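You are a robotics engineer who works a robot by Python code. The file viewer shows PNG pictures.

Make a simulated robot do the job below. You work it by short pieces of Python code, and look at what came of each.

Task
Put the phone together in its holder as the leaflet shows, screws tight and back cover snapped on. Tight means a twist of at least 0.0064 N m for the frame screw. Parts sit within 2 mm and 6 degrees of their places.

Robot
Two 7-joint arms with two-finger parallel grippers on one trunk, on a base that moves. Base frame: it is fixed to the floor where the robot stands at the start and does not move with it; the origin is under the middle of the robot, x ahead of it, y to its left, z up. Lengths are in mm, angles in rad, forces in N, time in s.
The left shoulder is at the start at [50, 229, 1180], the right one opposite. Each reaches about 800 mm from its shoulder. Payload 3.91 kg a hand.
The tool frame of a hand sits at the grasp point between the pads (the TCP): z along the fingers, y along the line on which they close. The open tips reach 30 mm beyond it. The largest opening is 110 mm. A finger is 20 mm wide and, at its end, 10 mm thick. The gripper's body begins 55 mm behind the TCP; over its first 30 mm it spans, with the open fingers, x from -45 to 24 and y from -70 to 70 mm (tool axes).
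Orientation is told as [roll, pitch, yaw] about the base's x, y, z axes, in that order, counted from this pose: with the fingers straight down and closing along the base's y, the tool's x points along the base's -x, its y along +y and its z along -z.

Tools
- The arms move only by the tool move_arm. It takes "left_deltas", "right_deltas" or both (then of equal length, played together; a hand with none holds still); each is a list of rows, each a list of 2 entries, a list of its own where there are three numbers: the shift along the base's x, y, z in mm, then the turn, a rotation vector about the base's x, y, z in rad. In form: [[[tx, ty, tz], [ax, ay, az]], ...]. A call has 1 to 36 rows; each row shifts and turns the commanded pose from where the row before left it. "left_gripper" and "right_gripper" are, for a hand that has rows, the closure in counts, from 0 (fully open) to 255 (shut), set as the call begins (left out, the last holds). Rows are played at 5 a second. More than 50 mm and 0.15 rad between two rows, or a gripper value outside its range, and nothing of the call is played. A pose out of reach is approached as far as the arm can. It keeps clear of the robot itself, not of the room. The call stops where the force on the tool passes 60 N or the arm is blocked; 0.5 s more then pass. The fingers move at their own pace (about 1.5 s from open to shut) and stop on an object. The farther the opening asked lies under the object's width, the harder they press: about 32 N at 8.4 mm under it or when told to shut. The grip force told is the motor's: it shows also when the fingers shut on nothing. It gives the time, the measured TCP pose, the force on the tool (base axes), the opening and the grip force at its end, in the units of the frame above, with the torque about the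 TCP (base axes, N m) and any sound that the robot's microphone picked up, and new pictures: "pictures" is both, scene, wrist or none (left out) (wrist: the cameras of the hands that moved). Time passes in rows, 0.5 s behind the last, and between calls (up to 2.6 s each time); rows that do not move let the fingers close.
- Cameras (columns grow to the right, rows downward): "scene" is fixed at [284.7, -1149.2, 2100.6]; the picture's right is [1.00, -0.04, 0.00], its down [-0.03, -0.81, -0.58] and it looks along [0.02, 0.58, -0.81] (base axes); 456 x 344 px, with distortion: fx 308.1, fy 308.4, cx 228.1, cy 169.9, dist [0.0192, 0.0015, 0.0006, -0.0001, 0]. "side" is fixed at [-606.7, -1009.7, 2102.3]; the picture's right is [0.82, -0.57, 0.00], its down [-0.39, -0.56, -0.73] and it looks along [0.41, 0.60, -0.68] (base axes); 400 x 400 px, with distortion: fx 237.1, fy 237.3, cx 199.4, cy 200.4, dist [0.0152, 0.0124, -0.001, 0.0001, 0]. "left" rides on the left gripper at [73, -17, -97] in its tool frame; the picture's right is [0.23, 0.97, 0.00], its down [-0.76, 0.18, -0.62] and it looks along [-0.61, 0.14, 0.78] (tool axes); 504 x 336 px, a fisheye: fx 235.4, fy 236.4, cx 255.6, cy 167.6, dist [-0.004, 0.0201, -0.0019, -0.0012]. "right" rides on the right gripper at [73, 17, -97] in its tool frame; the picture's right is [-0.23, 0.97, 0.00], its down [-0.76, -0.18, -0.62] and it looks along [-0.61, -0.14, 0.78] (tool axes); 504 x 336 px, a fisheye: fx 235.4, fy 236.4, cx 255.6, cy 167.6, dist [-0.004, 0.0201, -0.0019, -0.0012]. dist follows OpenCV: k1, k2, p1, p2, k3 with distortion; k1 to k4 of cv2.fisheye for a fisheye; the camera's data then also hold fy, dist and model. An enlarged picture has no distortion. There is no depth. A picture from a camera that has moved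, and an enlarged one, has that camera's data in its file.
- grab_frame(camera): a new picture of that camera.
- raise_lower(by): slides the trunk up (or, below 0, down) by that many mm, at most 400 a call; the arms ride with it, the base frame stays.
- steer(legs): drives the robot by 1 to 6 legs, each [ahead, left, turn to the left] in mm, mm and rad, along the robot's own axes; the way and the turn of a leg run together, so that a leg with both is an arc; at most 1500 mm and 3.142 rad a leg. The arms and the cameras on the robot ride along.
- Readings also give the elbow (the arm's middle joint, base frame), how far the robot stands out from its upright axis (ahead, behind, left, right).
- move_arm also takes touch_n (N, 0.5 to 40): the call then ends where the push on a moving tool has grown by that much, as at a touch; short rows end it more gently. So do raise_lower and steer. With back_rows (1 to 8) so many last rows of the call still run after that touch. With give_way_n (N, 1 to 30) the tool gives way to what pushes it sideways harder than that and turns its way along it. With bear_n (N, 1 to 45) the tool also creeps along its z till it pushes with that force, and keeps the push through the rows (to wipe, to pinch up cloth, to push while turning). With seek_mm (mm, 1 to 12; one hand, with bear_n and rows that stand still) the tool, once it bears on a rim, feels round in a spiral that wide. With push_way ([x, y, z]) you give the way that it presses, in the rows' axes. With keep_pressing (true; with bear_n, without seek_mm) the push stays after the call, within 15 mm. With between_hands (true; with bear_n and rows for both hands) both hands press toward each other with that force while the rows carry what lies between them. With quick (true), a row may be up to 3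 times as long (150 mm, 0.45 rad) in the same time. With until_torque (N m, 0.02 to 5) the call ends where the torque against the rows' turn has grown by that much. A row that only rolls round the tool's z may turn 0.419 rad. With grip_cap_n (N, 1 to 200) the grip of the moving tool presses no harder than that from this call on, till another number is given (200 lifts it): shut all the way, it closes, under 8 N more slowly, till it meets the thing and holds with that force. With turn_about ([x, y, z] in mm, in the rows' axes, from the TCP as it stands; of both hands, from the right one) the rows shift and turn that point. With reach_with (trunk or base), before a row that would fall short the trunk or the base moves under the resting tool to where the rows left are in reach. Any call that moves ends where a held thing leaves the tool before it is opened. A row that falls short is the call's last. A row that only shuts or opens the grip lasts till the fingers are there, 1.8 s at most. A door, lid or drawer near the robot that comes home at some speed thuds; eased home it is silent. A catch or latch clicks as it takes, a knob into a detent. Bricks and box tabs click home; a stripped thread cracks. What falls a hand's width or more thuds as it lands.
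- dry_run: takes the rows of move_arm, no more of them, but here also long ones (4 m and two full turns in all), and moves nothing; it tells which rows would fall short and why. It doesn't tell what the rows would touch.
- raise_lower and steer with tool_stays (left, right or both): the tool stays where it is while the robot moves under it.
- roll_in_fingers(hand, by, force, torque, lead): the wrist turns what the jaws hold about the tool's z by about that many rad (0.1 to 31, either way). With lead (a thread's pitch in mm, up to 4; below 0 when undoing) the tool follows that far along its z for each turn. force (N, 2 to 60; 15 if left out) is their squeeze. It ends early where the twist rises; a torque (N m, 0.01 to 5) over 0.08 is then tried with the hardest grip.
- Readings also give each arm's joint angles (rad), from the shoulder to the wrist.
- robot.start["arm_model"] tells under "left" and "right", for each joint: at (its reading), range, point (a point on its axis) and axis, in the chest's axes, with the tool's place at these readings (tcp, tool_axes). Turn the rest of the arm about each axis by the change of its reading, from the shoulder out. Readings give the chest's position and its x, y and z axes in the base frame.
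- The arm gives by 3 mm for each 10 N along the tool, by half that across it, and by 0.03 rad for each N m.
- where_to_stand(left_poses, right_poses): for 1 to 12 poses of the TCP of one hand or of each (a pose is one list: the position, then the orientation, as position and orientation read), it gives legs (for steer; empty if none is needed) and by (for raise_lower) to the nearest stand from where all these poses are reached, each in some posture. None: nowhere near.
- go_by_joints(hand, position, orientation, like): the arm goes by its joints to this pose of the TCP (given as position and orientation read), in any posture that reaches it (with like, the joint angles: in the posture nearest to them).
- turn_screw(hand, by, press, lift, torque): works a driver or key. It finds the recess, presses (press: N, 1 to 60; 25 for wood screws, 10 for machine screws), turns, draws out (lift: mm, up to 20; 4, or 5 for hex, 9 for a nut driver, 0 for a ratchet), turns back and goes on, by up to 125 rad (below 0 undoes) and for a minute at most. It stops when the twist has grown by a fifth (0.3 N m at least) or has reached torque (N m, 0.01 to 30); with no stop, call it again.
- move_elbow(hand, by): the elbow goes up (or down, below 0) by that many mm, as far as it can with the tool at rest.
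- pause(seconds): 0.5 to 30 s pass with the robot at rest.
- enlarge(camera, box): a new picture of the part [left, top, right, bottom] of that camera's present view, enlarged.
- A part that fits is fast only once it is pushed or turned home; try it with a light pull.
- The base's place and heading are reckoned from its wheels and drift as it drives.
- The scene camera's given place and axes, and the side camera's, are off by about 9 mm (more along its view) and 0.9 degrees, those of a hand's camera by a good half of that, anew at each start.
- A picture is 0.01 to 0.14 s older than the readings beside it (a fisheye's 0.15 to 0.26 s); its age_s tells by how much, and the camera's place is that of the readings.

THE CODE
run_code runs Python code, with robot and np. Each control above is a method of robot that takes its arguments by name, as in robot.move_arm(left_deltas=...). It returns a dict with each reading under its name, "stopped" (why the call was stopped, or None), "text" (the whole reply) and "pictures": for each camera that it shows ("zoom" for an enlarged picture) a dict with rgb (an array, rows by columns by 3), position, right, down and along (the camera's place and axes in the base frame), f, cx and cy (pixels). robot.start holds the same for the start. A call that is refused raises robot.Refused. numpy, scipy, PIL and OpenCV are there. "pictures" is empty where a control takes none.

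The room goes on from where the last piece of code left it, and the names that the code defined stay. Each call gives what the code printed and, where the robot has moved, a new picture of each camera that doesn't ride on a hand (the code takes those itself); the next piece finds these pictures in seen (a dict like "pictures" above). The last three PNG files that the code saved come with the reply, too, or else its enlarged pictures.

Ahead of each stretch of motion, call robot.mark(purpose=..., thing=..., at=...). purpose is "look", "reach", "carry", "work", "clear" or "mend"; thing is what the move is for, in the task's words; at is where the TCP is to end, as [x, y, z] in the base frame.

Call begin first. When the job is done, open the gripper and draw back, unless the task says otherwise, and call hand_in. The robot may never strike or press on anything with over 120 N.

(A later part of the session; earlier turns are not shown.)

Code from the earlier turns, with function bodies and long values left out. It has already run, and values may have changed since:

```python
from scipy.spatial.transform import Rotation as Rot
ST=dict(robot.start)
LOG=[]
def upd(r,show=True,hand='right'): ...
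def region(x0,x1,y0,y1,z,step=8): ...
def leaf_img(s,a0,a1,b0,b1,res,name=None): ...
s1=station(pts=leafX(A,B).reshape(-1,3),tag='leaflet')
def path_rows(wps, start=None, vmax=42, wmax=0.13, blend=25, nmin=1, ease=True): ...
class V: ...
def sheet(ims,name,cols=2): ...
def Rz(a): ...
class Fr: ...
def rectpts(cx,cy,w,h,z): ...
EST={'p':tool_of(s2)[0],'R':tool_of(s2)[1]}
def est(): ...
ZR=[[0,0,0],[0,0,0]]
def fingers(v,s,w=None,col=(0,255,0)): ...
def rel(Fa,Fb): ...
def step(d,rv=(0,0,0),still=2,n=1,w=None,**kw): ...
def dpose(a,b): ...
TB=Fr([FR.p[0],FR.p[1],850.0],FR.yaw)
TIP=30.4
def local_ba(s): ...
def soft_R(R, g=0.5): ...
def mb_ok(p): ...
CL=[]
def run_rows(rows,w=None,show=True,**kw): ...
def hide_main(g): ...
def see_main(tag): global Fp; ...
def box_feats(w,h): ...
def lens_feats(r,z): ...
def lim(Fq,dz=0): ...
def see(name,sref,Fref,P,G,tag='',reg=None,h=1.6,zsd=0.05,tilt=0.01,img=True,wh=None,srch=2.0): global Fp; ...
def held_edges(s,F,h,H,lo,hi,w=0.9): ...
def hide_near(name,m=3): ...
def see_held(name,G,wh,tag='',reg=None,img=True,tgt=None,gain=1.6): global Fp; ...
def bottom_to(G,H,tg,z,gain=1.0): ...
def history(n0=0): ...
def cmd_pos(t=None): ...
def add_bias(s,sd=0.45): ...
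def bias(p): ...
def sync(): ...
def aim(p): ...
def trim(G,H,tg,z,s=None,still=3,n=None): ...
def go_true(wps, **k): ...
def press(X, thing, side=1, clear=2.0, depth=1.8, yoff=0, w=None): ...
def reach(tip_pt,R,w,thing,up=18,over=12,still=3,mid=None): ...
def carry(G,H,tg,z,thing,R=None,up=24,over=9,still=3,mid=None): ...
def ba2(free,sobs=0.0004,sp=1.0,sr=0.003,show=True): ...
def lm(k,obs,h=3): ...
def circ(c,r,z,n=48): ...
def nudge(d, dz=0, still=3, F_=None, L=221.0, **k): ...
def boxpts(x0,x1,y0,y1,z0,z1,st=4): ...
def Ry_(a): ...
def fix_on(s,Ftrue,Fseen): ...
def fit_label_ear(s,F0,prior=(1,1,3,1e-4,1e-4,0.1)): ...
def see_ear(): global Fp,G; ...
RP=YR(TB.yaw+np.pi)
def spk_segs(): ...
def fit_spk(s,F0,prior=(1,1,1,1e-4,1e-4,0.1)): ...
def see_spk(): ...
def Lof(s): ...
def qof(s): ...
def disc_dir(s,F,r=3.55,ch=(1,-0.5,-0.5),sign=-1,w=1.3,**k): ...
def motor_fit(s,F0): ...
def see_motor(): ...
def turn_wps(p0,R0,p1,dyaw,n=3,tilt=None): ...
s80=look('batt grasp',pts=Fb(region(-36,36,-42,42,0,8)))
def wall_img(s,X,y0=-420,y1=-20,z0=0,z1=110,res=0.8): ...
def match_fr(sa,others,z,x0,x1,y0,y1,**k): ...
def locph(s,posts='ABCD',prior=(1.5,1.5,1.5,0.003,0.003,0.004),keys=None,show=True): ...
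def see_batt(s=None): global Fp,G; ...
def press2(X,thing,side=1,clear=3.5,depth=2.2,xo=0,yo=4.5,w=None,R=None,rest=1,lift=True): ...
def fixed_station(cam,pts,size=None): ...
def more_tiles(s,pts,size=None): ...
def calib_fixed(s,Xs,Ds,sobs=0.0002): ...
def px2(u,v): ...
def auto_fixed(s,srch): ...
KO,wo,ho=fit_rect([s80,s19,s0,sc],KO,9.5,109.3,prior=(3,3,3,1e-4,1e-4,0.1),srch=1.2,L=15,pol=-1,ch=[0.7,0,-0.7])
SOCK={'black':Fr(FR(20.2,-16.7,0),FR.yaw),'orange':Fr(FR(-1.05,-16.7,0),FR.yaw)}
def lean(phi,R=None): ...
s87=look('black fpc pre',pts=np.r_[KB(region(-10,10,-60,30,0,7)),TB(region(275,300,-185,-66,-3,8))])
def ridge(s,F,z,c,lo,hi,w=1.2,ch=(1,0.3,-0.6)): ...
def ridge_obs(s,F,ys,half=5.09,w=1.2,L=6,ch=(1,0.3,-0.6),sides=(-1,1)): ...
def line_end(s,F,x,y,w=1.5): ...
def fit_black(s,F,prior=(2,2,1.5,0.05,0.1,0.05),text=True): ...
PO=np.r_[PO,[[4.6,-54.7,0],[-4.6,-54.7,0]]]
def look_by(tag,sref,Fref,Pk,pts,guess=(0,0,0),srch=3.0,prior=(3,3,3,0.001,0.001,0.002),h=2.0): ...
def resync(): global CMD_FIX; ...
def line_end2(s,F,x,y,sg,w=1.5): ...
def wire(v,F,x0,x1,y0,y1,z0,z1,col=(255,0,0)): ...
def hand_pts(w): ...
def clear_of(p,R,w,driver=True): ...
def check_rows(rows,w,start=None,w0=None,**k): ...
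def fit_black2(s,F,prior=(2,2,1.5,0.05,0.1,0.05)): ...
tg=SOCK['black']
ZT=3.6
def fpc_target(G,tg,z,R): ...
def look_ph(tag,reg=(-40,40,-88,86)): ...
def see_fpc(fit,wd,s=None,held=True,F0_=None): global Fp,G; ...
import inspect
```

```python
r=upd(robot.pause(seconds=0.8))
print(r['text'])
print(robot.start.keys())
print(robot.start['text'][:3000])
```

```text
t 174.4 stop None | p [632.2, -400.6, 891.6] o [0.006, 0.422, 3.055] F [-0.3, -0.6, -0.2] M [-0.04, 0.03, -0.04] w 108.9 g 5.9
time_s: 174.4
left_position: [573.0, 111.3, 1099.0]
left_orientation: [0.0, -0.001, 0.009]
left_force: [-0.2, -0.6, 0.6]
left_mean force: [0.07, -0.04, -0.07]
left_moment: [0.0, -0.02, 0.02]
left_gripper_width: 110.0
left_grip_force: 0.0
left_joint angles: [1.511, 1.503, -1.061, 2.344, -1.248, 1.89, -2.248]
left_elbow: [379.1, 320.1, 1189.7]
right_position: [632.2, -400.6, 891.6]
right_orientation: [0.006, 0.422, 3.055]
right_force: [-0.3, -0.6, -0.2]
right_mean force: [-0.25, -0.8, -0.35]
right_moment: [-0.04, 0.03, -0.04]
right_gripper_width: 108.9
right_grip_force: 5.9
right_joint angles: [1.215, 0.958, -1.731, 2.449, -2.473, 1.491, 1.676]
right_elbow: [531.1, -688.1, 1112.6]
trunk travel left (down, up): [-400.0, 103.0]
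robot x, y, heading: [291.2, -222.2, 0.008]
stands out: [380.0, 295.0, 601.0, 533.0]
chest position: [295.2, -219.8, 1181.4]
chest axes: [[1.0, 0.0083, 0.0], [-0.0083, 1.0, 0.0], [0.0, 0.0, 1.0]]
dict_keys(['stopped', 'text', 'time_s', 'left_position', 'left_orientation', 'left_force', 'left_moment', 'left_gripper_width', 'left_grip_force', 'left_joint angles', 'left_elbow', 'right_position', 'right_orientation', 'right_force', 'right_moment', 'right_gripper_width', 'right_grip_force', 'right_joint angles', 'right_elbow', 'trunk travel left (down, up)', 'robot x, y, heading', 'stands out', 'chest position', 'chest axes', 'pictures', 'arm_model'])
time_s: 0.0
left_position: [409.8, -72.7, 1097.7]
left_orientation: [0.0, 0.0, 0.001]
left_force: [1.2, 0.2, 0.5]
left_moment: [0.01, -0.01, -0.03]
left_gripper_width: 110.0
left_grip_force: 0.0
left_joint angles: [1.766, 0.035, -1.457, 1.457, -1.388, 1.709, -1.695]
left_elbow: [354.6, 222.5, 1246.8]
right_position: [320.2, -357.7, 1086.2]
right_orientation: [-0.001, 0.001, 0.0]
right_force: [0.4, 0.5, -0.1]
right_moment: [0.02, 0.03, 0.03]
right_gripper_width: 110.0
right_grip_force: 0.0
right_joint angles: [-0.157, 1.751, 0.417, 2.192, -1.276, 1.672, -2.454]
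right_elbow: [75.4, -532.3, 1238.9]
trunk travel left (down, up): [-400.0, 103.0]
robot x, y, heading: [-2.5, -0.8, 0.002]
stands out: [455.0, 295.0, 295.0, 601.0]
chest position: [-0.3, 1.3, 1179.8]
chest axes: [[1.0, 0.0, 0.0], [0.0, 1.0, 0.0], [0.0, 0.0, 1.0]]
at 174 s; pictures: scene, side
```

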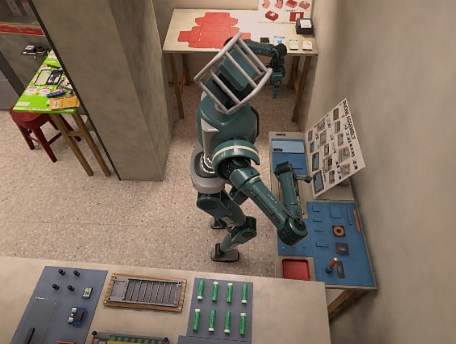

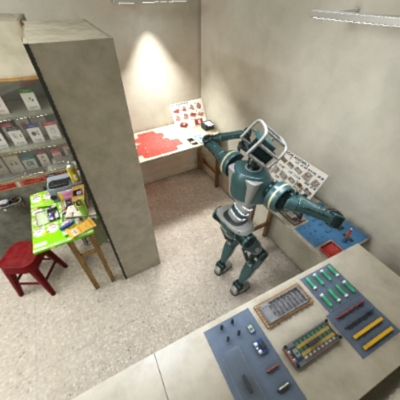

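```python
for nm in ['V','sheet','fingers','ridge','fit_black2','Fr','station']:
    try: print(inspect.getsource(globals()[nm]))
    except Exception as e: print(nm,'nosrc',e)
s=see_fpc(fit_black2,14.1)
print(SOCK,ZT)
```

```text
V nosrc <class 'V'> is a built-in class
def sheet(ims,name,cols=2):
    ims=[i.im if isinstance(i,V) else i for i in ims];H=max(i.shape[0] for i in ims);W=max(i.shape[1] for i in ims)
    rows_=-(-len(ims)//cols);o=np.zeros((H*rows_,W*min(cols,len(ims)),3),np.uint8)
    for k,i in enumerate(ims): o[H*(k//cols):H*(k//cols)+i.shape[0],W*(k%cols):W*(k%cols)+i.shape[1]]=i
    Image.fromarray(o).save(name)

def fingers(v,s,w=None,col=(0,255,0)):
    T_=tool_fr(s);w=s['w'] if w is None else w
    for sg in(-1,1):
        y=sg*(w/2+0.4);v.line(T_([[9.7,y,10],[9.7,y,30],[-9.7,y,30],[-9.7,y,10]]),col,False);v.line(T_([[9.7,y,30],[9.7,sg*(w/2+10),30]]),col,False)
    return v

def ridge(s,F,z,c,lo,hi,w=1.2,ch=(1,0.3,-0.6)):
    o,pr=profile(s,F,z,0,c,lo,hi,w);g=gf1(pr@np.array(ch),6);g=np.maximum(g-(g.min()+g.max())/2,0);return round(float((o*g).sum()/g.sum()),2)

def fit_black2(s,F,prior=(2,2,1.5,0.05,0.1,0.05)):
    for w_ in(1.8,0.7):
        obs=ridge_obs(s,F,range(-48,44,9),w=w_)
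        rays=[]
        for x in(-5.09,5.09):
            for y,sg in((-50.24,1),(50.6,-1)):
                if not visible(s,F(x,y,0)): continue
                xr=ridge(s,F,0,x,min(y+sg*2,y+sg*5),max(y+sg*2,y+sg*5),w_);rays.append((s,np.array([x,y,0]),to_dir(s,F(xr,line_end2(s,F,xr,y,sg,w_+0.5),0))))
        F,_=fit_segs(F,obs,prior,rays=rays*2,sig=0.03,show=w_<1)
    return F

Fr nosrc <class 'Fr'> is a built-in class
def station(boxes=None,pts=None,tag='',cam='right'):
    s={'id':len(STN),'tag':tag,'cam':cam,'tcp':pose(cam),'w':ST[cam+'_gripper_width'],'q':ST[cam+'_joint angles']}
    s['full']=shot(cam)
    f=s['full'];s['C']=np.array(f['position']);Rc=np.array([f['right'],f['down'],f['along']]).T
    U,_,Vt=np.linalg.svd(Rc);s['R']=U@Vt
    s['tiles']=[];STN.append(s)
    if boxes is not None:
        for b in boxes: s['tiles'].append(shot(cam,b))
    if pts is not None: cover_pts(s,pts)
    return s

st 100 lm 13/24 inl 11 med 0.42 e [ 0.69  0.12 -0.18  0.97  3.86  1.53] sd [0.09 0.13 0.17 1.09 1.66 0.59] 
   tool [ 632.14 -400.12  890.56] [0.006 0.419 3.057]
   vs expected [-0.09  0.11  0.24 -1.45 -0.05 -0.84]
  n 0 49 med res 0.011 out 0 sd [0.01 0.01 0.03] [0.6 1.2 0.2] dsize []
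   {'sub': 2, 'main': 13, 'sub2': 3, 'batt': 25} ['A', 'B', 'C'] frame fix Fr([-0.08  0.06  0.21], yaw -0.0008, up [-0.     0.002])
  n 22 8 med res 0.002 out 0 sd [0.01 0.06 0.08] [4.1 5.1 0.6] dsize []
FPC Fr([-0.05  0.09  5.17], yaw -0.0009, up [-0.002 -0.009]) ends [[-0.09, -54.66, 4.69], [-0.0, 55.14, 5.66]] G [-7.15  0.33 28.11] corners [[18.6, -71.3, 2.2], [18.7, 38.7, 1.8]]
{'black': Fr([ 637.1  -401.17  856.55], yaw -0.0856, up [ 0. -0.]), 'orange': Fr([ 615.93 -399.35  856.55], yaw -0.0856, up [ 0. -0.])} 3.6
at 174 s; pictures: b.png
```

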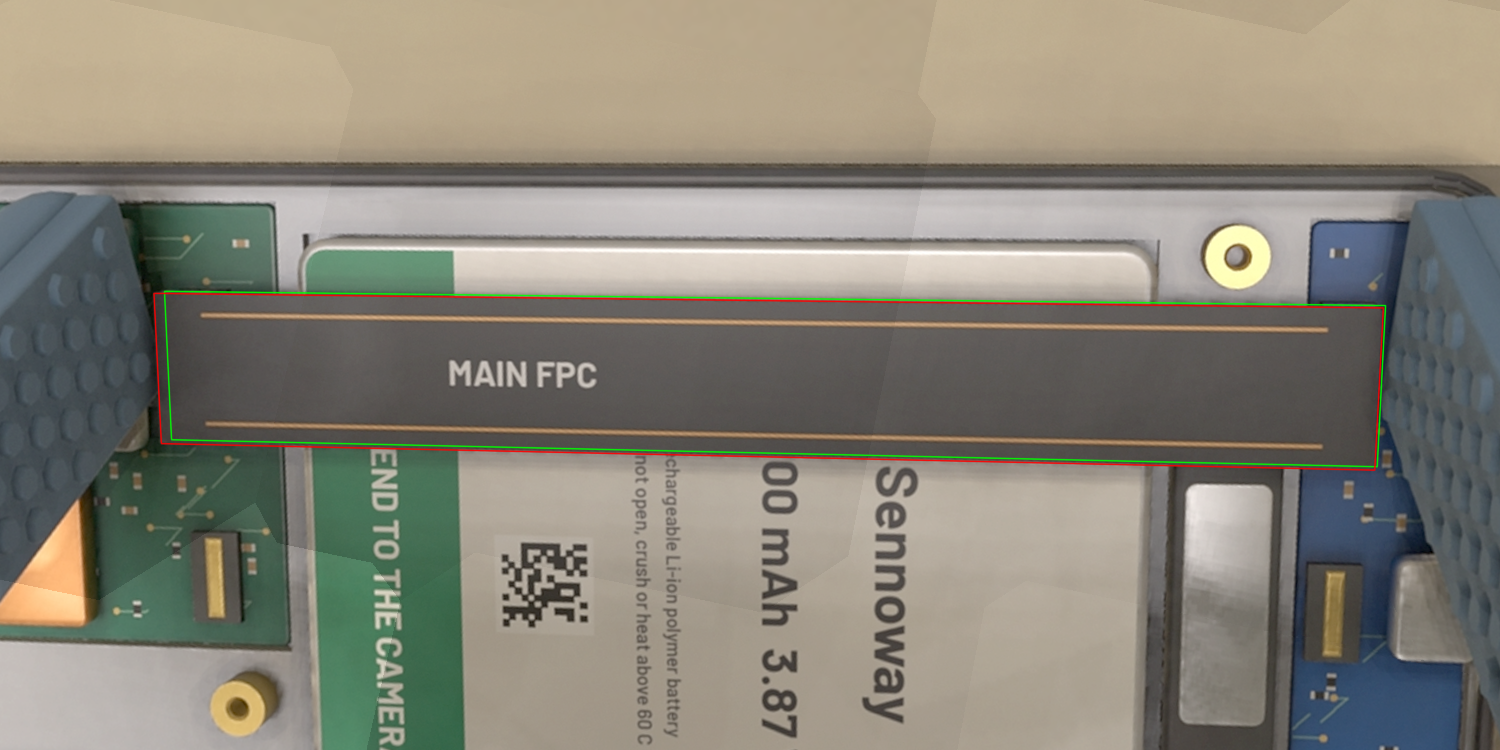

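```python
r=run_rows([ZR,ZR],w=103.5)
print(r['text'].split('\n')[-3:])
```

```text
t 175.2 p [634.2, -400.8, 892.2] o [0.004, 0.42, 3.048] F [-0.5, 0.2, -0.1] M [-0.01, 0.03, 0.0] w 108.3 g 17.6 chest [295.1, -219.8, 1181.4]  
['stands out: [381.0, 295.0, 601.0, 532.0]', 'chest position: [295.1, -219.8, 1181.4]', 'chest axes: [[1.0, 0.0083, 0.0], [-0.0083, 1.0, 0.0], [0.0, 0.0, 1.0]]']
at 175 s; pictures: scene, side
```

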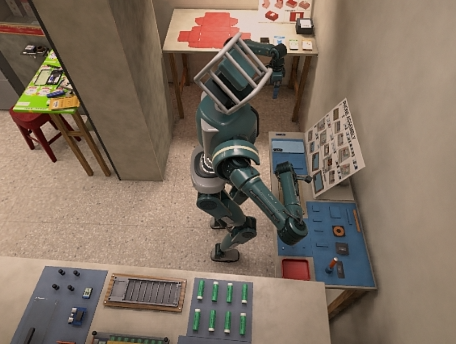

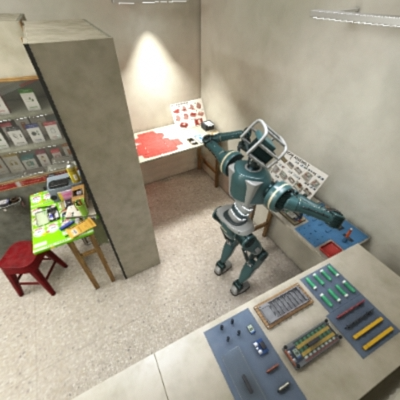

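```python
s=see_fpc(fit_black2,14.1)
print(cmd_pos())
```

```text
st 101 lm 13/26 inl 11 med 0.37 e [ 2.43  0.33 -0.03  0.44  2.36  1.84] sd [0.09 0.13 0.16 1.08 1.64 0.58] 
   tool [ 633.14 -400.01  890.57] [0.005 0.418 3.048]
   vs expected [ 0.91  0.21  0.26 -1.42  0.05 -9.5 ]
  n 0 47 med res 0.008 out 0 sd [0.01 0.01 0.03] [0.6 1.2 0.2] dsize []
   {'sub': 2, 'main': 12, 'sub2': 3, 'batt': 24} ['A', 'B', 'C'] frame fix Fr([-0.07  0.1   0.19], yaw -0.0007, up [-0.002  0.003])
  n 22 8 med res 0.008 out 0 sd [0.01 0.06 0.08] [4.2 5.2 0.6] dsize []
FPC Fr([0.95 0.23 5.25], yaw -0.0096, up [-0.002 -0.007]) ends [[0.42, -54.52, 4.86], [1.47, 55.27, 5.64]] G [-7.1   0.3  28.04] corners [[19.1, -71.2, 2.1], [20.2, 38.8, 1.9]]
[ 632.113 -399.797  890.427]
at 175 s; pictures: b.png
```

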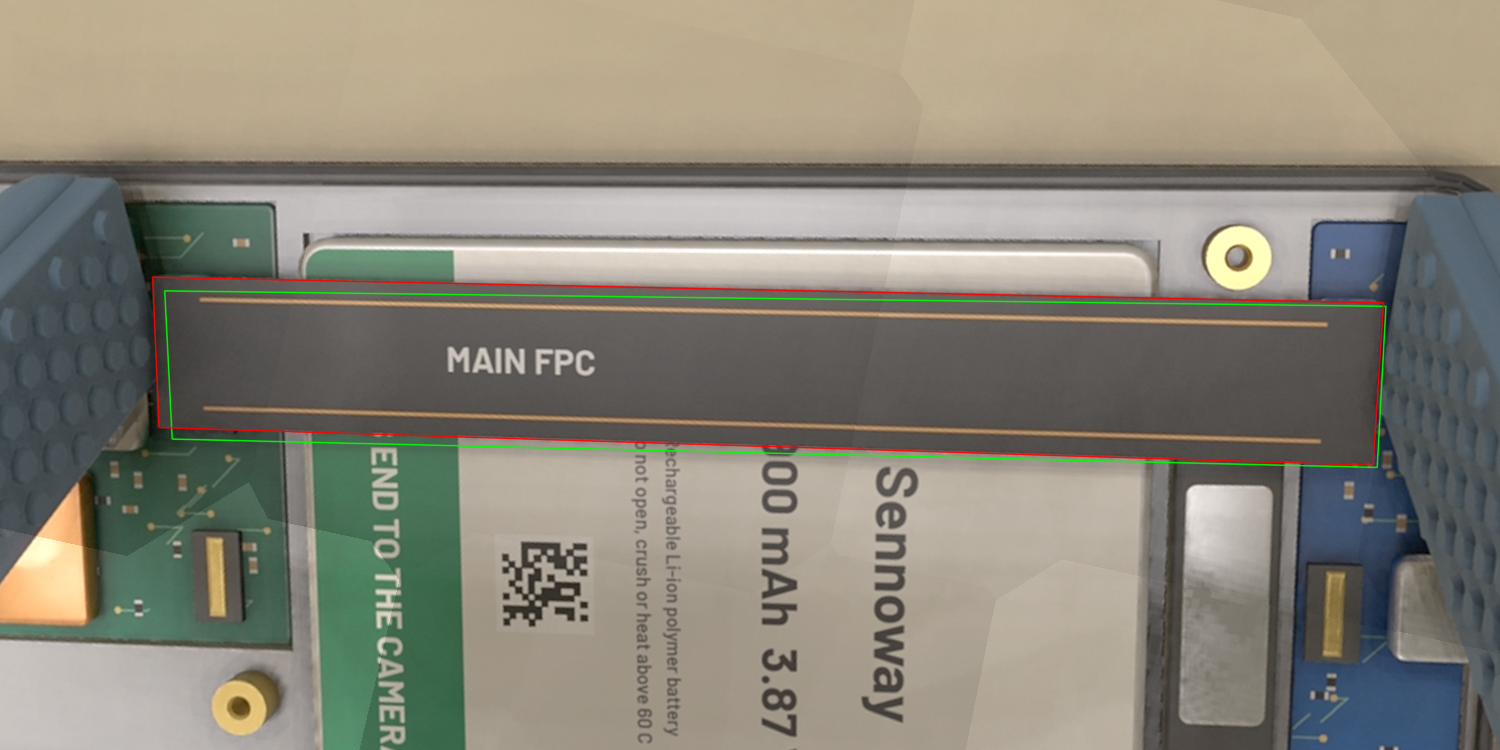

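```python
robot.mark(purpose='carry',thing='black MAIN cable',at=[632.2,-400.6,891.6])
r=step([-0.4,0,0],[0,0,0.003],still=3)
s=see_fpc(fit_black2,14.1)
```

```text
t 176.1 p [631.3, -398.4, 890.1] o [0.006, 0.42, 3.057] F [0.4, 0.4, 1.0] M [0.01, -0.01, 0.03] w 108.3 g 17.8 chest [295.1, -219.8, 1181.4]  
st 102 lm 13/25 inl 11 med 0.50 e [ 1.35  1.72  0.26 -0.32  3.54  0.42] sd [0.08 0.13 0.16 1.09 1.63 0.59] 
   tool [ 632.08 -400.07  890.55] [0.005 0.418 3.057]
   vs expected [-0.77  0.12  0.24 -2.59 -1.06  5.02]
  n 0 49 med res 0.011 out 0 sd [0.01 0.01 0.03] [0.6 1.2 0.2] dsize []
   {'sub': 2, 'main': 13, 'sub2': 3, 'batt': 25} ['A', 'B', 'C'] frame fix Fr([-0.07  0.07  0.25], yaw -0.0010, up [-0.001  0.002])
  n 22 8 med res 0.010 out 0 sd [0.01 0.06 0.09] [4.3 5.5 0.7] dsize []
FPC Fr([-0.11  0.15  5.27], yaw -0.0009, up [-0.001 -0.005]) ends [[-0.16, -54.6, 4.99], [-0.06, 55.2, 5.55]] G [-7.08  0.3  27.98] corners [[18.6, -71.3, 2.1], [18.6, 38.7, 1.8]]
at 176 s; pictures: scene, side, b.png
```

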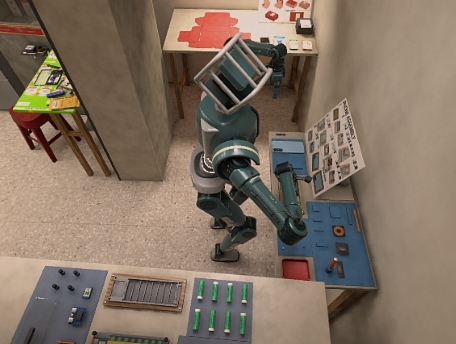

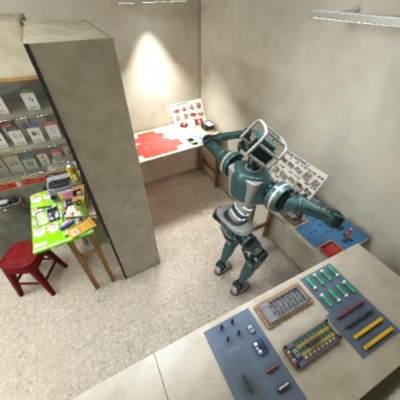

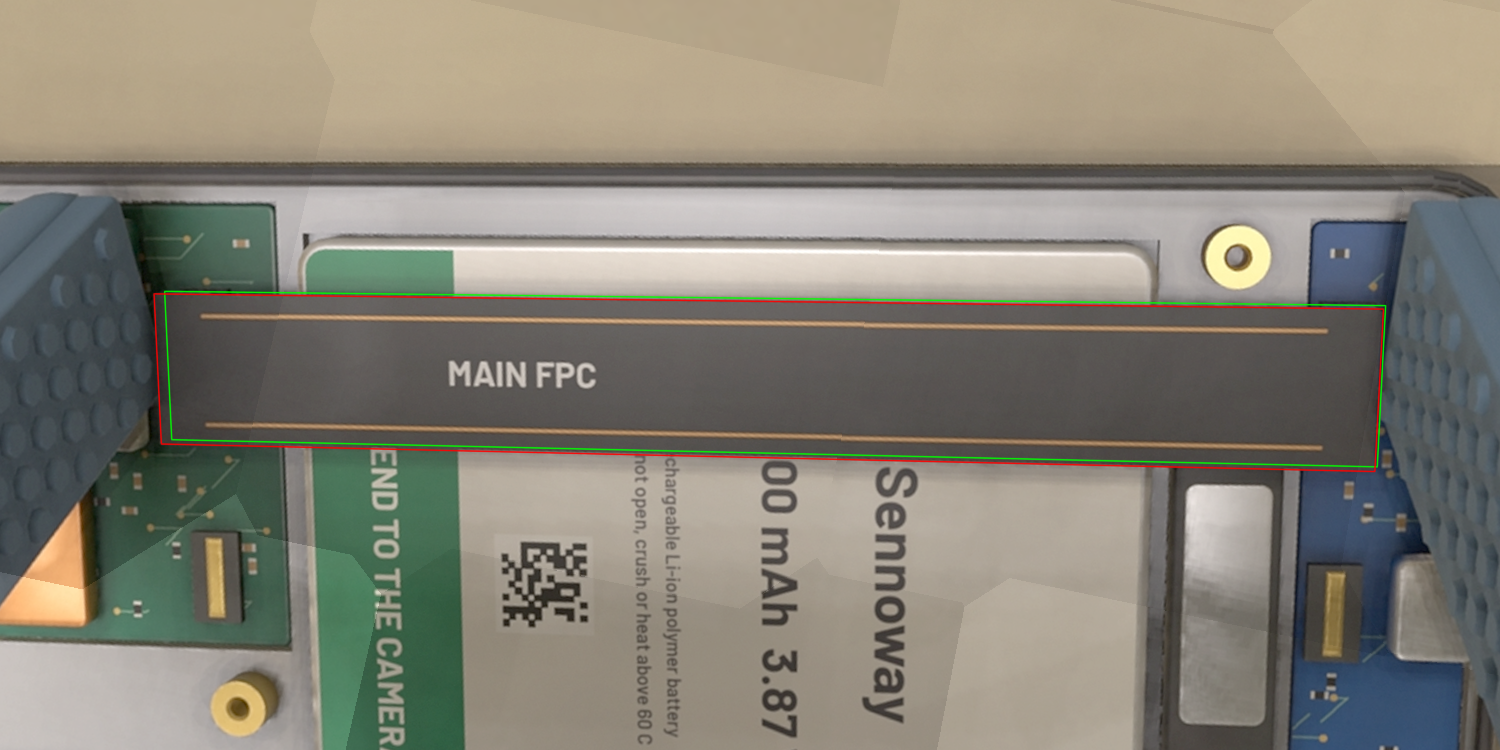

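```python
robot.mark(purpose='clear',thing='black MAIN cable',at=[632.2,-400.6,891.6])
r=run_rows([ZR,ZR],w=110)
if r['right_grip_force']<2: s=see_fpc(fit_black2,14.1,held=False,F0_=Fr(tg(0,0,4.4),tg.yaw))
```

```text
t 176.7 p [631.3, -398.8, 890.1] o [0.005, 0.42, 3.055] F [-0.3, -0.8, 0.6] M [-0.02, 0.0, -0.02] w 110.0 g 0.0 chest [295.1, -219.8, 1181.4]  
st 103 lm 13/25 inl 11 med 0.42 e [ 1.33  1.64  0.31 -0.16  3.53  0.14] sd [0.09 0.13 0.16 1.09 1.63 0.59] 
   tool [ 632.06 -400.56  890.58] [0.006 0.418 3.056]
   vs expected [-0.11 -0.36  0.32 -2.82 -0.25 -1.81]
  n 0 49 med res 0.016 out 0 sd [0.01 0.01 0.03] [0.6 1.2 0.2] dsize []
   {'sub': 2, 'main': 13, 'sub2': 3, 'batt': 25} ['A', 'B', 'C'] frame fix Fr([-0.06  0.08  0.24], yaw -0.0009, up [-0.001  0.001])
  n 22 8 med res 0.009 out 0 sd [0.01 0.06 0.08] [4.4 5.4 0.6] dsize []
FPC Fr([-0.07 -0.15  3.37], yaw -0.0014, up [-0.003 -0.005]) ends [[-0.15, -54.9, 3.08], [0.0, 54.9, 3.66]] G [-7.08  0.3  27.98] corners [[18.5, -71.8, 2.3], [18.7, 38.2, 1.7]]
at 177 s; pictures: scene, side, b.png
```

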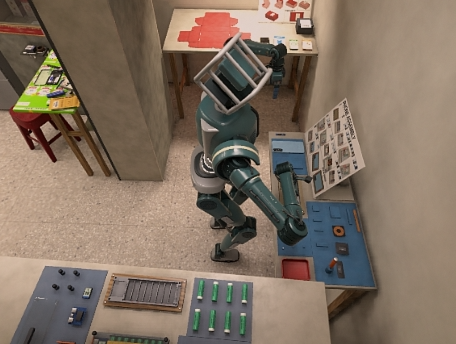

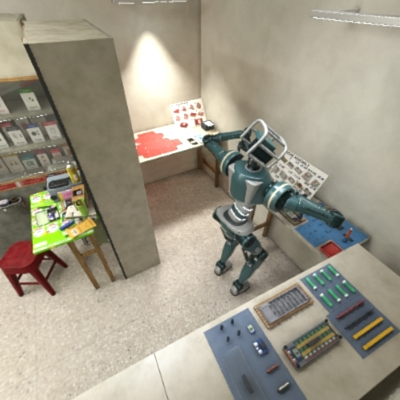

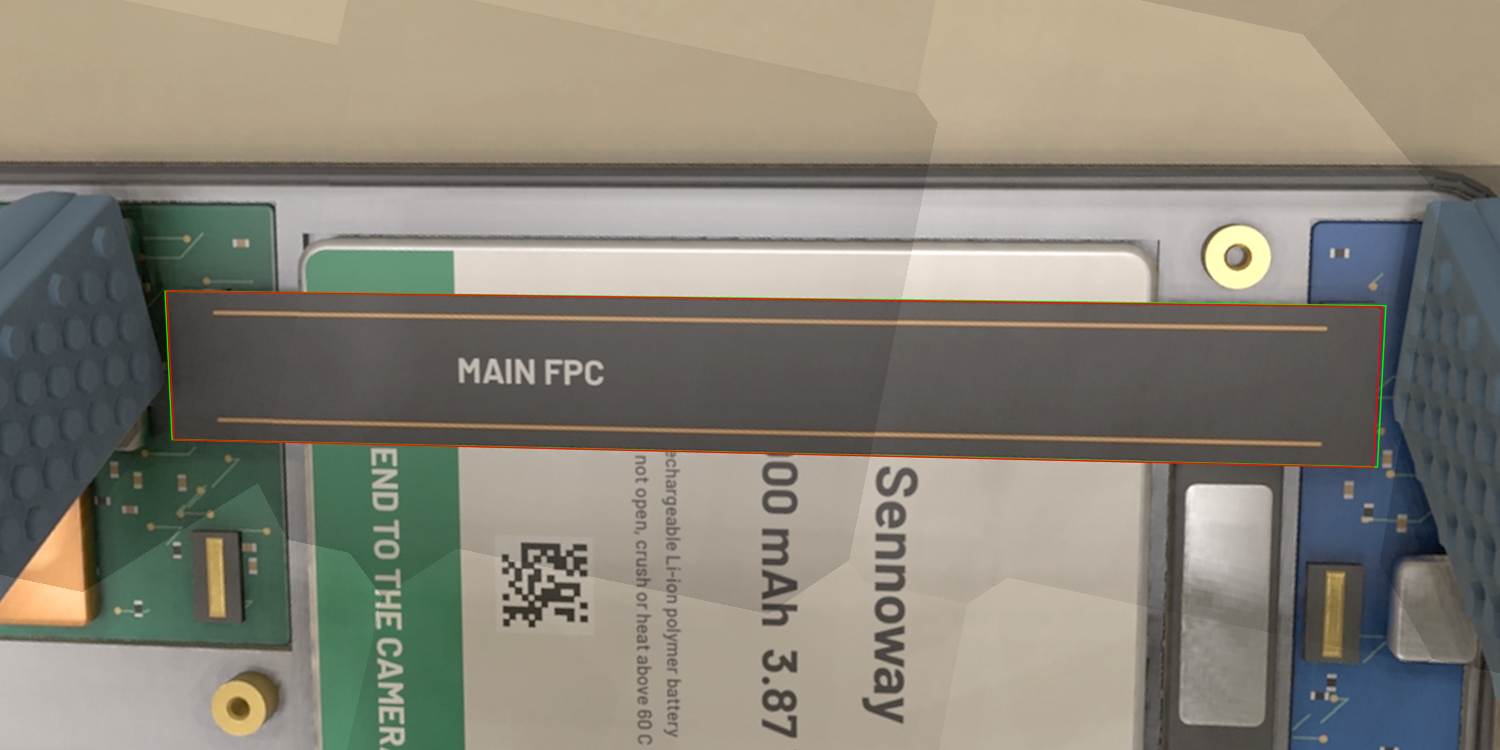

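```python
add_bias(s);sync()
def press_both(thing,dx,ztop,zlow,w=96,depth=3.4,up=6.0,dy=0.0):
    robot.mark(purpose='work',thing=thing,at=(EST['p']+TB.R@[dx,dy,ztop-zlow]).round(1).tolist())
    run_rows([[(TB.R@[0,dy,up]).tolist(),[0,0,0]],ZR])
    d=zlow+up-ztop+depth
    return run_rows([[(TB.R@[dx,0,0]).tolist(),[0,0,0]]]+[[[0,0,-d*f],[0,0,0]] for f in(0.45,0.35,0.2)]+[ZR]*2,w=w)
r=press_both('black MAIN cable plugs',1.5,3.4,2.0,dy=0.4)
print(r['text'])
```

```text
t 177.2 p [631.2, -398.1, 896.9] o [0.005, 0.422, 3.058] F [-0.9, -0.4, 0.3] M [0.01, 0.01, -0.02] w 110.0 g 0.0 chest [295.1, -219.6, 1181.4]  
t 178.5 p [634.2, -399.2, 893.0] o [0.003, 0.426, 3.056] F [-0.5, -1.0, 6.5] M [0.02, 0.01, -0.01] w 96.0 g 0.1 chest [294.7, -219.7, 1181.4]  ['heard: snap']
time_s: 178.5
left_position: [572.6, 111.3, 1098.9]
left_orientation: [0.0, -0.001, 0.009]
left_force: [0.2, -0.5, -0.3]
left_mean force: [0.21, 0.22, -0.09]
left_moment: [0.02, 0.02, 0.01]
left_gripper_width: 110.0
left_grip_force: 0.0
left_joint angles: [1.51, 1.503, -1.061, 2.344, -1.25, 1.888, -2.248]
left_elbow: [379.1, 320.1, 1189.7]
right_position: [634.2, -399.2, 893.0]
right_orientation: [0.003, 0.426, 3.056]
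right_force: [-0.5, -1.0, 6.5]
right_mean force: [-0.11, -1.6, 7.94]
right_moment: [0.02, 0.01, -0.01]
right_gripper_width: 96.0
right_grip_force: 0.1
right_joint angles: [1.211, 0.956, -1.724, 2.445, -2.475, 1.491, 1.67]
right_elbow: [529.1, -686.9, 1108.3]
right joints allow a turn about the tool's z of: [2.094, -5.061]
trunk travel left (down, up): [-400.0, 103.0]
robot x, y, heading: [291.2, -222.2, 0.008]
stands out: [381.0, 295.0, 601.0, 533.0]
chest position: [294.7, -219.7, 1181.4]
chest axes: [[1.0, 0.0082, 0.0005], [-0.0082, 1.0, 0.0], [-0.0005, 0.0, 1.0]]
heard: snap
at 179 s; pictures: scene, side
```

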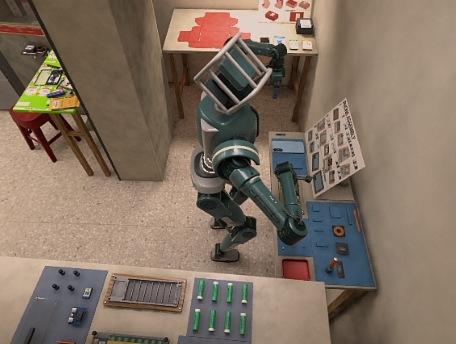

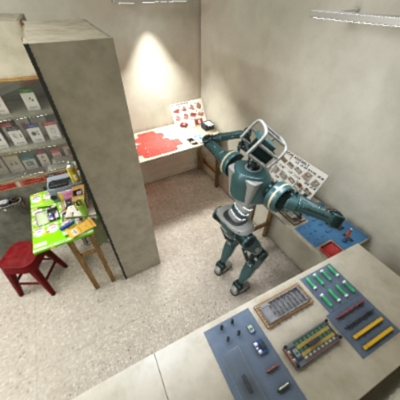

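```python
r=step([0,0,-2.2],still=3)
s=see_fpc(fit_black2,14.1,held=False,F0_=Fr(tg(0,0,3.4),tg.yaw))
print([(l['time_s'],[x for x in l['text'].split('\n') if 'heard' in x]) for l in LOG if 'heard' in l.get('text','')])
```

```text
t 179.4 p [634.1, -399.2, 892.9] o [0.004, 0.429, 3.056] F [-1.2, -2.3, 12.1] M [0.03, -0.01, 0.01] w 96.0 g 0.1 chest [294.6, -218.7, 1181.1]  
st 104 lm 14/27 inl 12 med 0.63 e [3.38 0.59 0.47 0.51 2.72 1.09] sd [0.08 0.11 0.13 1.02 1.28 0.54] 
   tool [ 633.53 -399.73  891.38] [0.003 0.427 3.057]
   vs expected [-0.63  0.2   5.72  1.4  -9.22  0.92]
  n 0 39 med res 0.010 out 0 sd [0.02 0.01 0.05] [0.9 1.3 0.3] dsize []
   {'sub': 0, 'main': 9, 'sub2': 0, 'batt': 24} ['A', 'B', 'C'] frame fix Fr([-0.06 -0.02  0.17], yaw -0.0002, up [-0.003  0.002])
  n 20 0 med res 0.010 out 0 sd [0.15 2.   1.02] [ 7.9 43.1  1.2] dsize []
FPC Fr([-0.07 -0.    3.38], yaw -0.0011, up [-0.004  0.006]) ends [[-0.13, -54.75, 3.68], [-0.01, 55.05, 3.07]] G [-7.08  0.3  27.98] corners [[20.2, -70.6, 2.8], [20.3, 39.4, 2.8]]
[(35.6, ['heard: snap']), (44.5, ['heard: snap']), (46.4, ['heard: snap']), (50.8, ['heard: pop']), (54.1, ['heard: snap']), (66.3, ['heard: snap']), (76.8, ['heard: snap']), (86.5, ['heard: snap']), (98.2, ['heard: snap']), (111.3, ['heard: snap']), (122.3, ['heard: snap']), (133.8, ['heard: snap']), (149.4, ['heard: snap']), (178.5, ['heard: snap'])]
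at 179 s; pictures: scene, side, b.png
```

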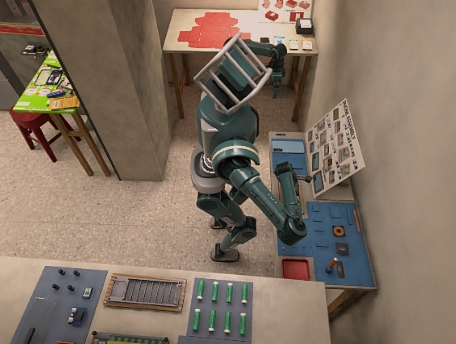

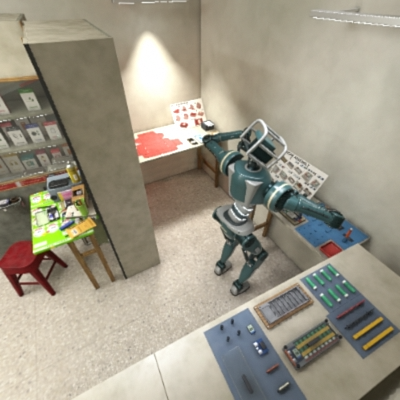

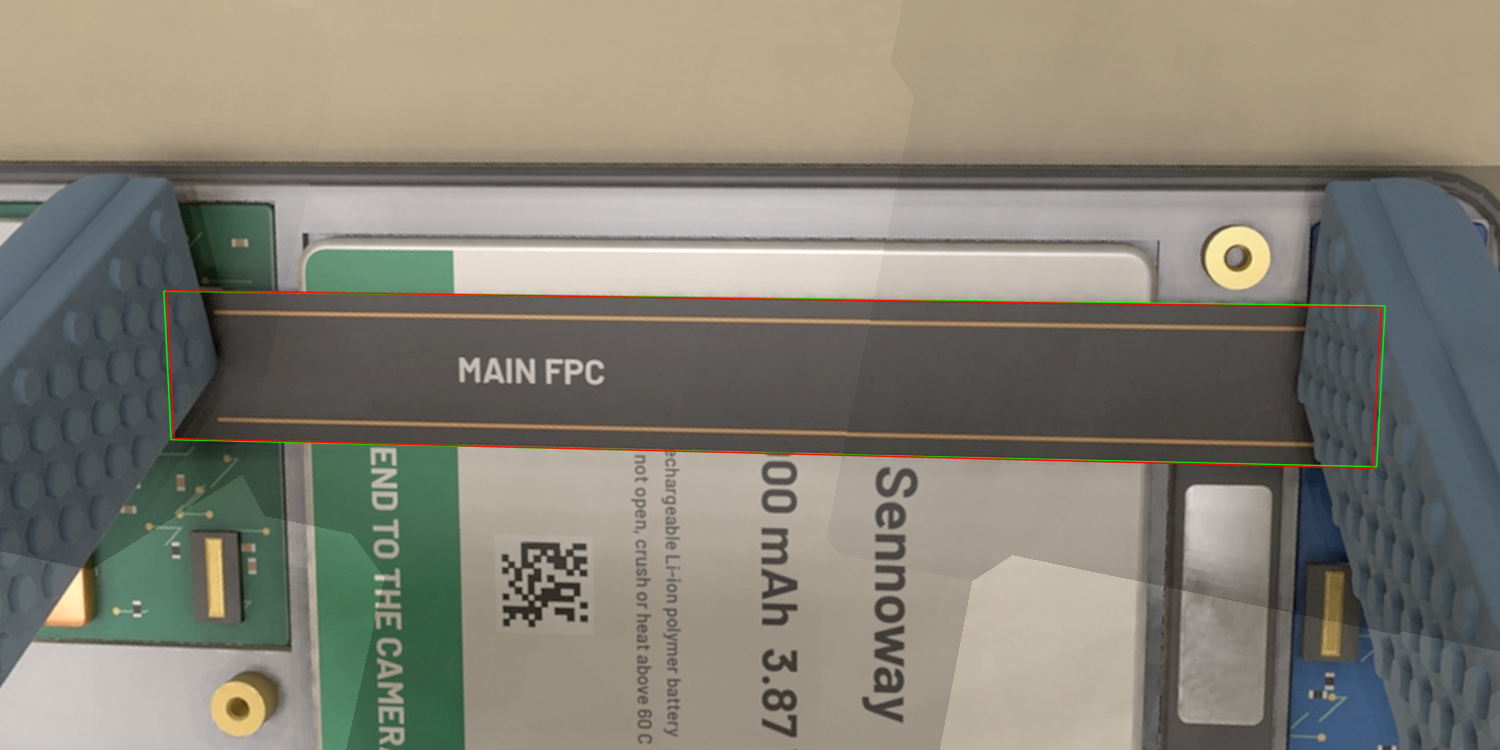

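```python
sync()
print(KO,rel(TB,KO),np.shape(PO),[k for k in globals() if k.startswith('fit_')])
for c in CL[-16:-9]: print(c['t'],c['kw'],np.round(np.sum([r[0] for r in c['rows']],0),2),np.round(np.sum([r[1] for r in c['rows']],0),3))
```

```text
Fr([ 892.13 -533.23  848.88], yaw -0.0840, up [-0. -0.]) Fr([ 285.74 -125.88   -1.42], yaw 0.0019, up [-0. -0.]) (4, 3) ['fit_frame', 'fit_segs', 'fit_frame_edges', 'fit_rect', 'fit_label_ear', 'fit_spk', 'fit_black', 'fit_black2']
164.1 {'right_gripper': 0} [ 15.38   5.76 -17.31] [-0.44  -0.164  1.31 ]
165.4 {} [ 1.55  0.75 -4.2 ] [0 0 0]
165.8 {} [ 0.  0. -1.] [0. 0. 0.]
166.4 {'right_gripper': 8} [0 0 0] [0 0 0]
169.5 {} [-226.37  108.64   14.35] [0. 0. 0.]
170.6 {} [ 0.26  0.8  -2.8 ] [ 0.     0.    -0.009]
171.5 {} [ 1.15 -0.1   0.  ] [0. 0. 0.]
at 179 s; pictures: none, as the robot has not moved
```

```python
v=V(s87,KO(0,0,0),(70,34),1500,gain=1.3,up=TB.R[:,0]).line(KO(rectpts(0,0,9.28,109.8,0)))
for p in PO: v.dot(KO(p))
v2=V(s80,KO(0,0,0),(70,34),1500,gain=1.3,up=TB.R[:,0]).line(KO(rectpts(0,0,9.28,109.8,0)))
sheet([v,v2],'a.png',cols=1)
im=leaf_img(s1,0,460,0,335,0.3,'b.png');print(im.shape,PO)
```

```text
(1117, 1534, 3) [[ -0.29  12.13   0.  ]
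 [  0.62  14.16   0.  ]
 [  4.6  -54.7    0.  ]
 [ -4.6  -54.7    0.  ]]
at 179 s; pictures: a.png, b.png
```

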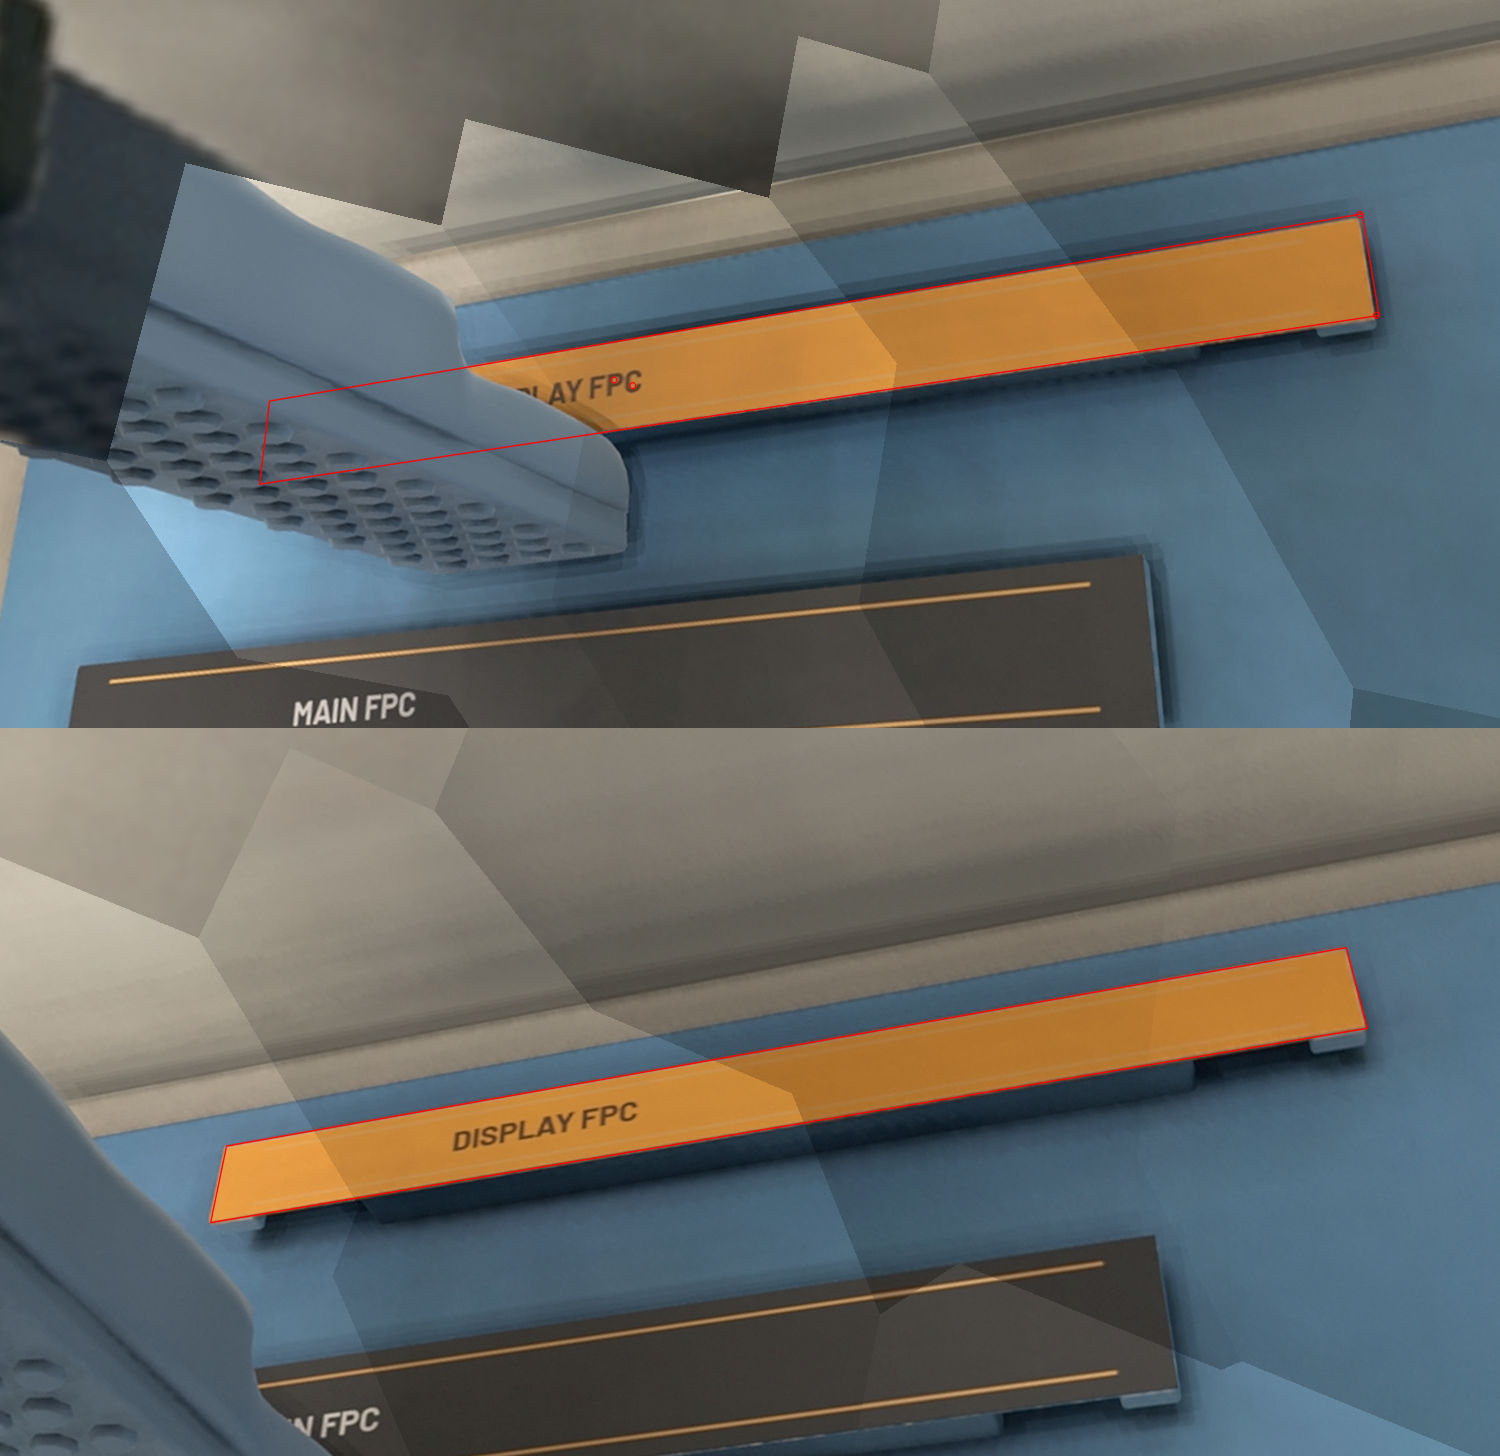

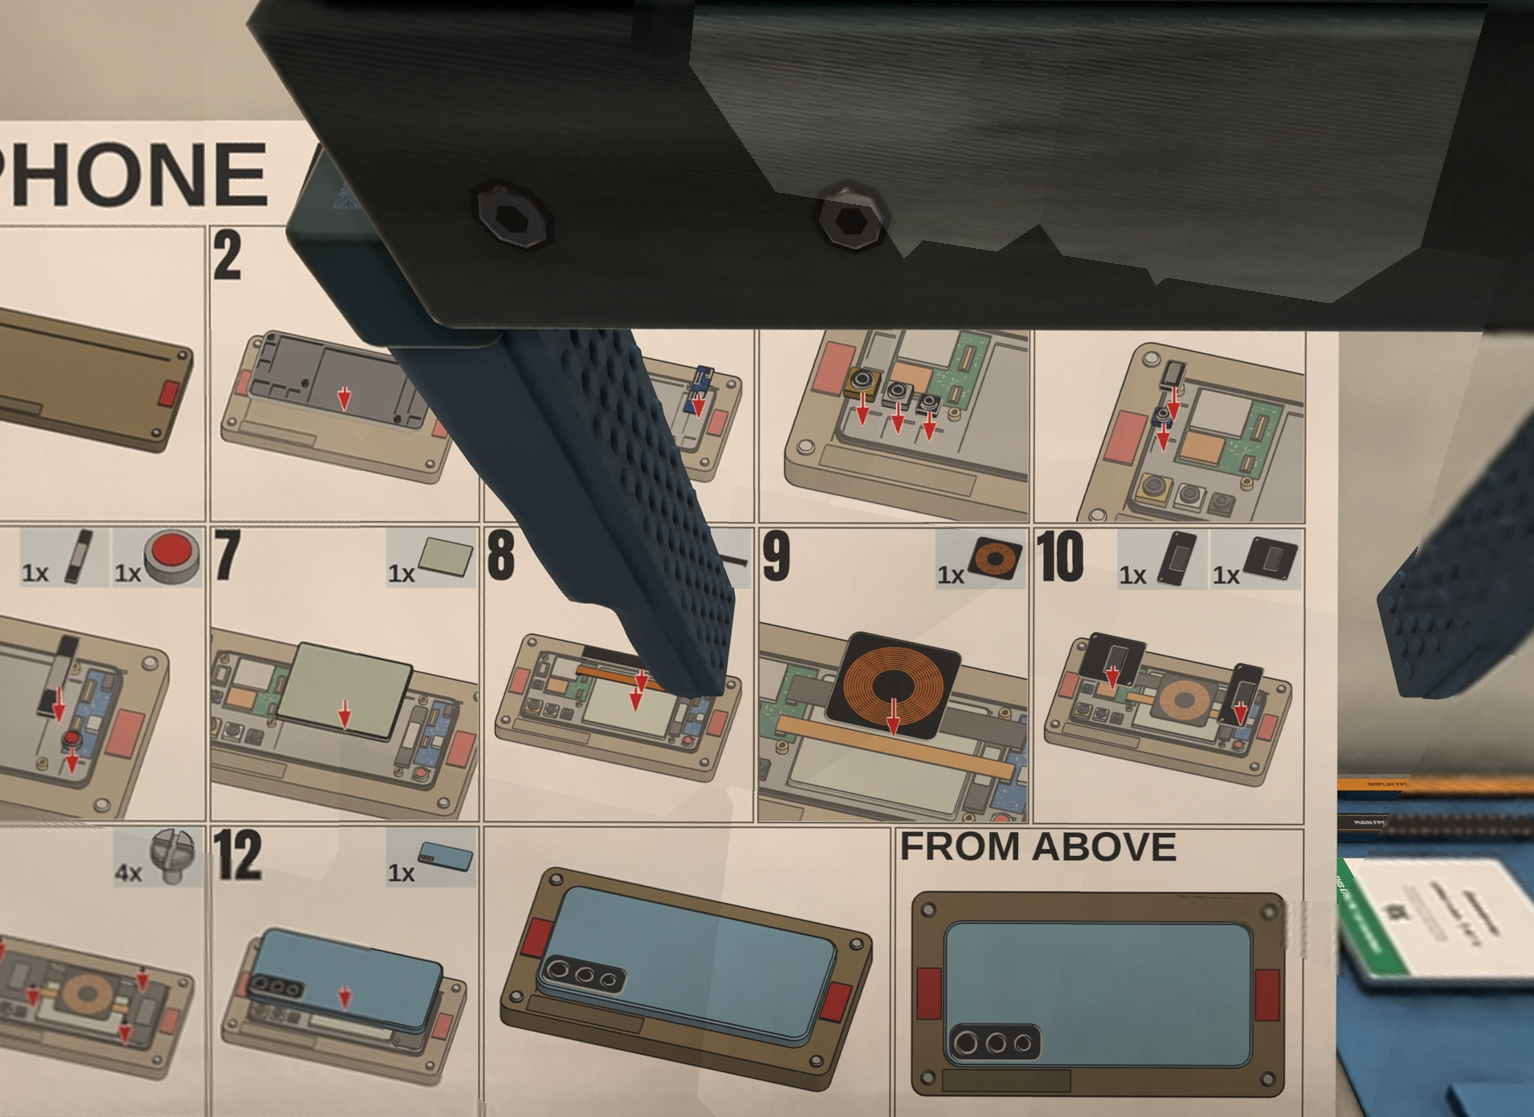

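```python
RO=Rz(KO.yaw-TB.yaw)@lean(np.radians(33),RP);print(Rot.from_matrix(RO@Rot.from_matrix(RP).inv().as_matrix()).as_rotvec(), RO.round(3), EST['R'].round(3))
def p_corner(X,R): return np.array(X)-R@[-9.8,-0.1,TIP]
pO=p_corner(KO(-1.5,0,-2.3),RO);c=est()
wps=[(c[0]+[0,0,26],c[1]),(pO+[-25,2,32],RO),(pO+[0,0,14],RO)]
rows=path_rows(wps,start=(cmd_pos(),EST['R']),blend=14)+[[[0,0,-4],[0,0,0]],[[0,0,-3],[0,0,0]]]
check_rows(rows,110,w0=96);print(clear_of(pO,RO,110),pO,bias(pO));print(robot.dry_run(right_deltas=rows)['text'])
```

```text
[-0.049 -0.574  0.002] [[ 0.836 -0.084  0.543]
 [-0.07  -0.996 -0.046]
 [ 0.545 -0.    -0.839]] [[ 0.908 -0.086  0.409]
 [-0.078 -0.996 -0.036]
 [ 0.411  0.    -0.912]]
clear: driver, its stand, leaflet, wall, lowest z [169.  180.3   0.    6.5   2.5] at [ 6  6  3  8 10] of 11
[173.932 183.222  36.37    7.578  -3.831] [ 882.321 -532.507  877.417] [ 2.621 -0.737 -0.973]
every row is in reach
at 179 s; pictures: scene, side
```

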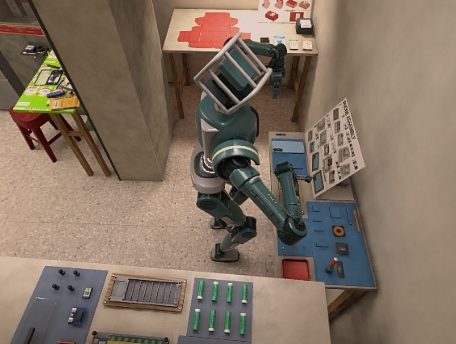

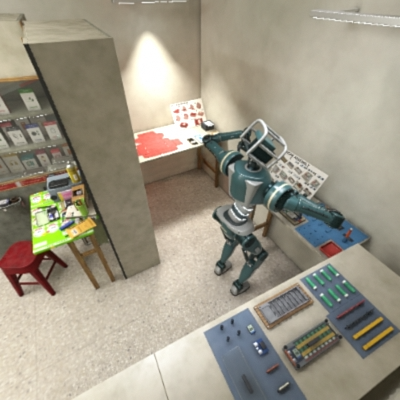

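```python
Rm=lean(np.radians(28),RP)
via=TB(105,-118,0);via[2]=c[0][2]+24
wps=[(c[0]+[0,0,24],c[1]),(via,Rm),(pO+[-25,2,30],RO),(pO+[0,0,14],RO)]
rows=path_rows(wps,start=(EST['p'],EST['R']),blend=14)
m=check_rows(rows,110,w0=96)
if m[2]>12 and m[3]>5:
    robot.mark(purpose='reach',thing='orange DISPLAY cable',at=pO.round(1).tolist())
    r=go_true(wps,tail=(pO+[0,0,7],[0.6,0.4]),still=3,w=110,blend=14)
    s=look_by('orange',s87,KO,PO,KO(region(-7,7,-58,58,0,8)))
    v=V(s,KO(0,0,0),(70,30),1500,gain=1.3,up=TB.R[:,0]).line(KO(rectpts(0,0,9.28,109.8,0)));fingers(v,s);sheet([v],'a.png')
```

```text
clear: driver, its stand, leaflet, wall, lowest z [155.1 153.9  26.8   7.6  10.2] at [5 4 3 8 8] of 9
t 182.3 p [882.9, -532.5, 885.5] o [-0.002, 0.57, 3.051] F [0.4, -0.3, 0.3] M [0.03, 0.03, 0.0] w 109.8 g 0.0 chest [292.7, -217.8, 1180.6]  
  n 0 4 med res 0.003 out 1 sd [0.02 0.02 0.08] [1.  1.  0.5] dsize []
  fix Fr([-1.63  0.94  0.29], yaw 0.0095, up [-0. -0.])
at 182 s; pictures: scene, side, a.png
```

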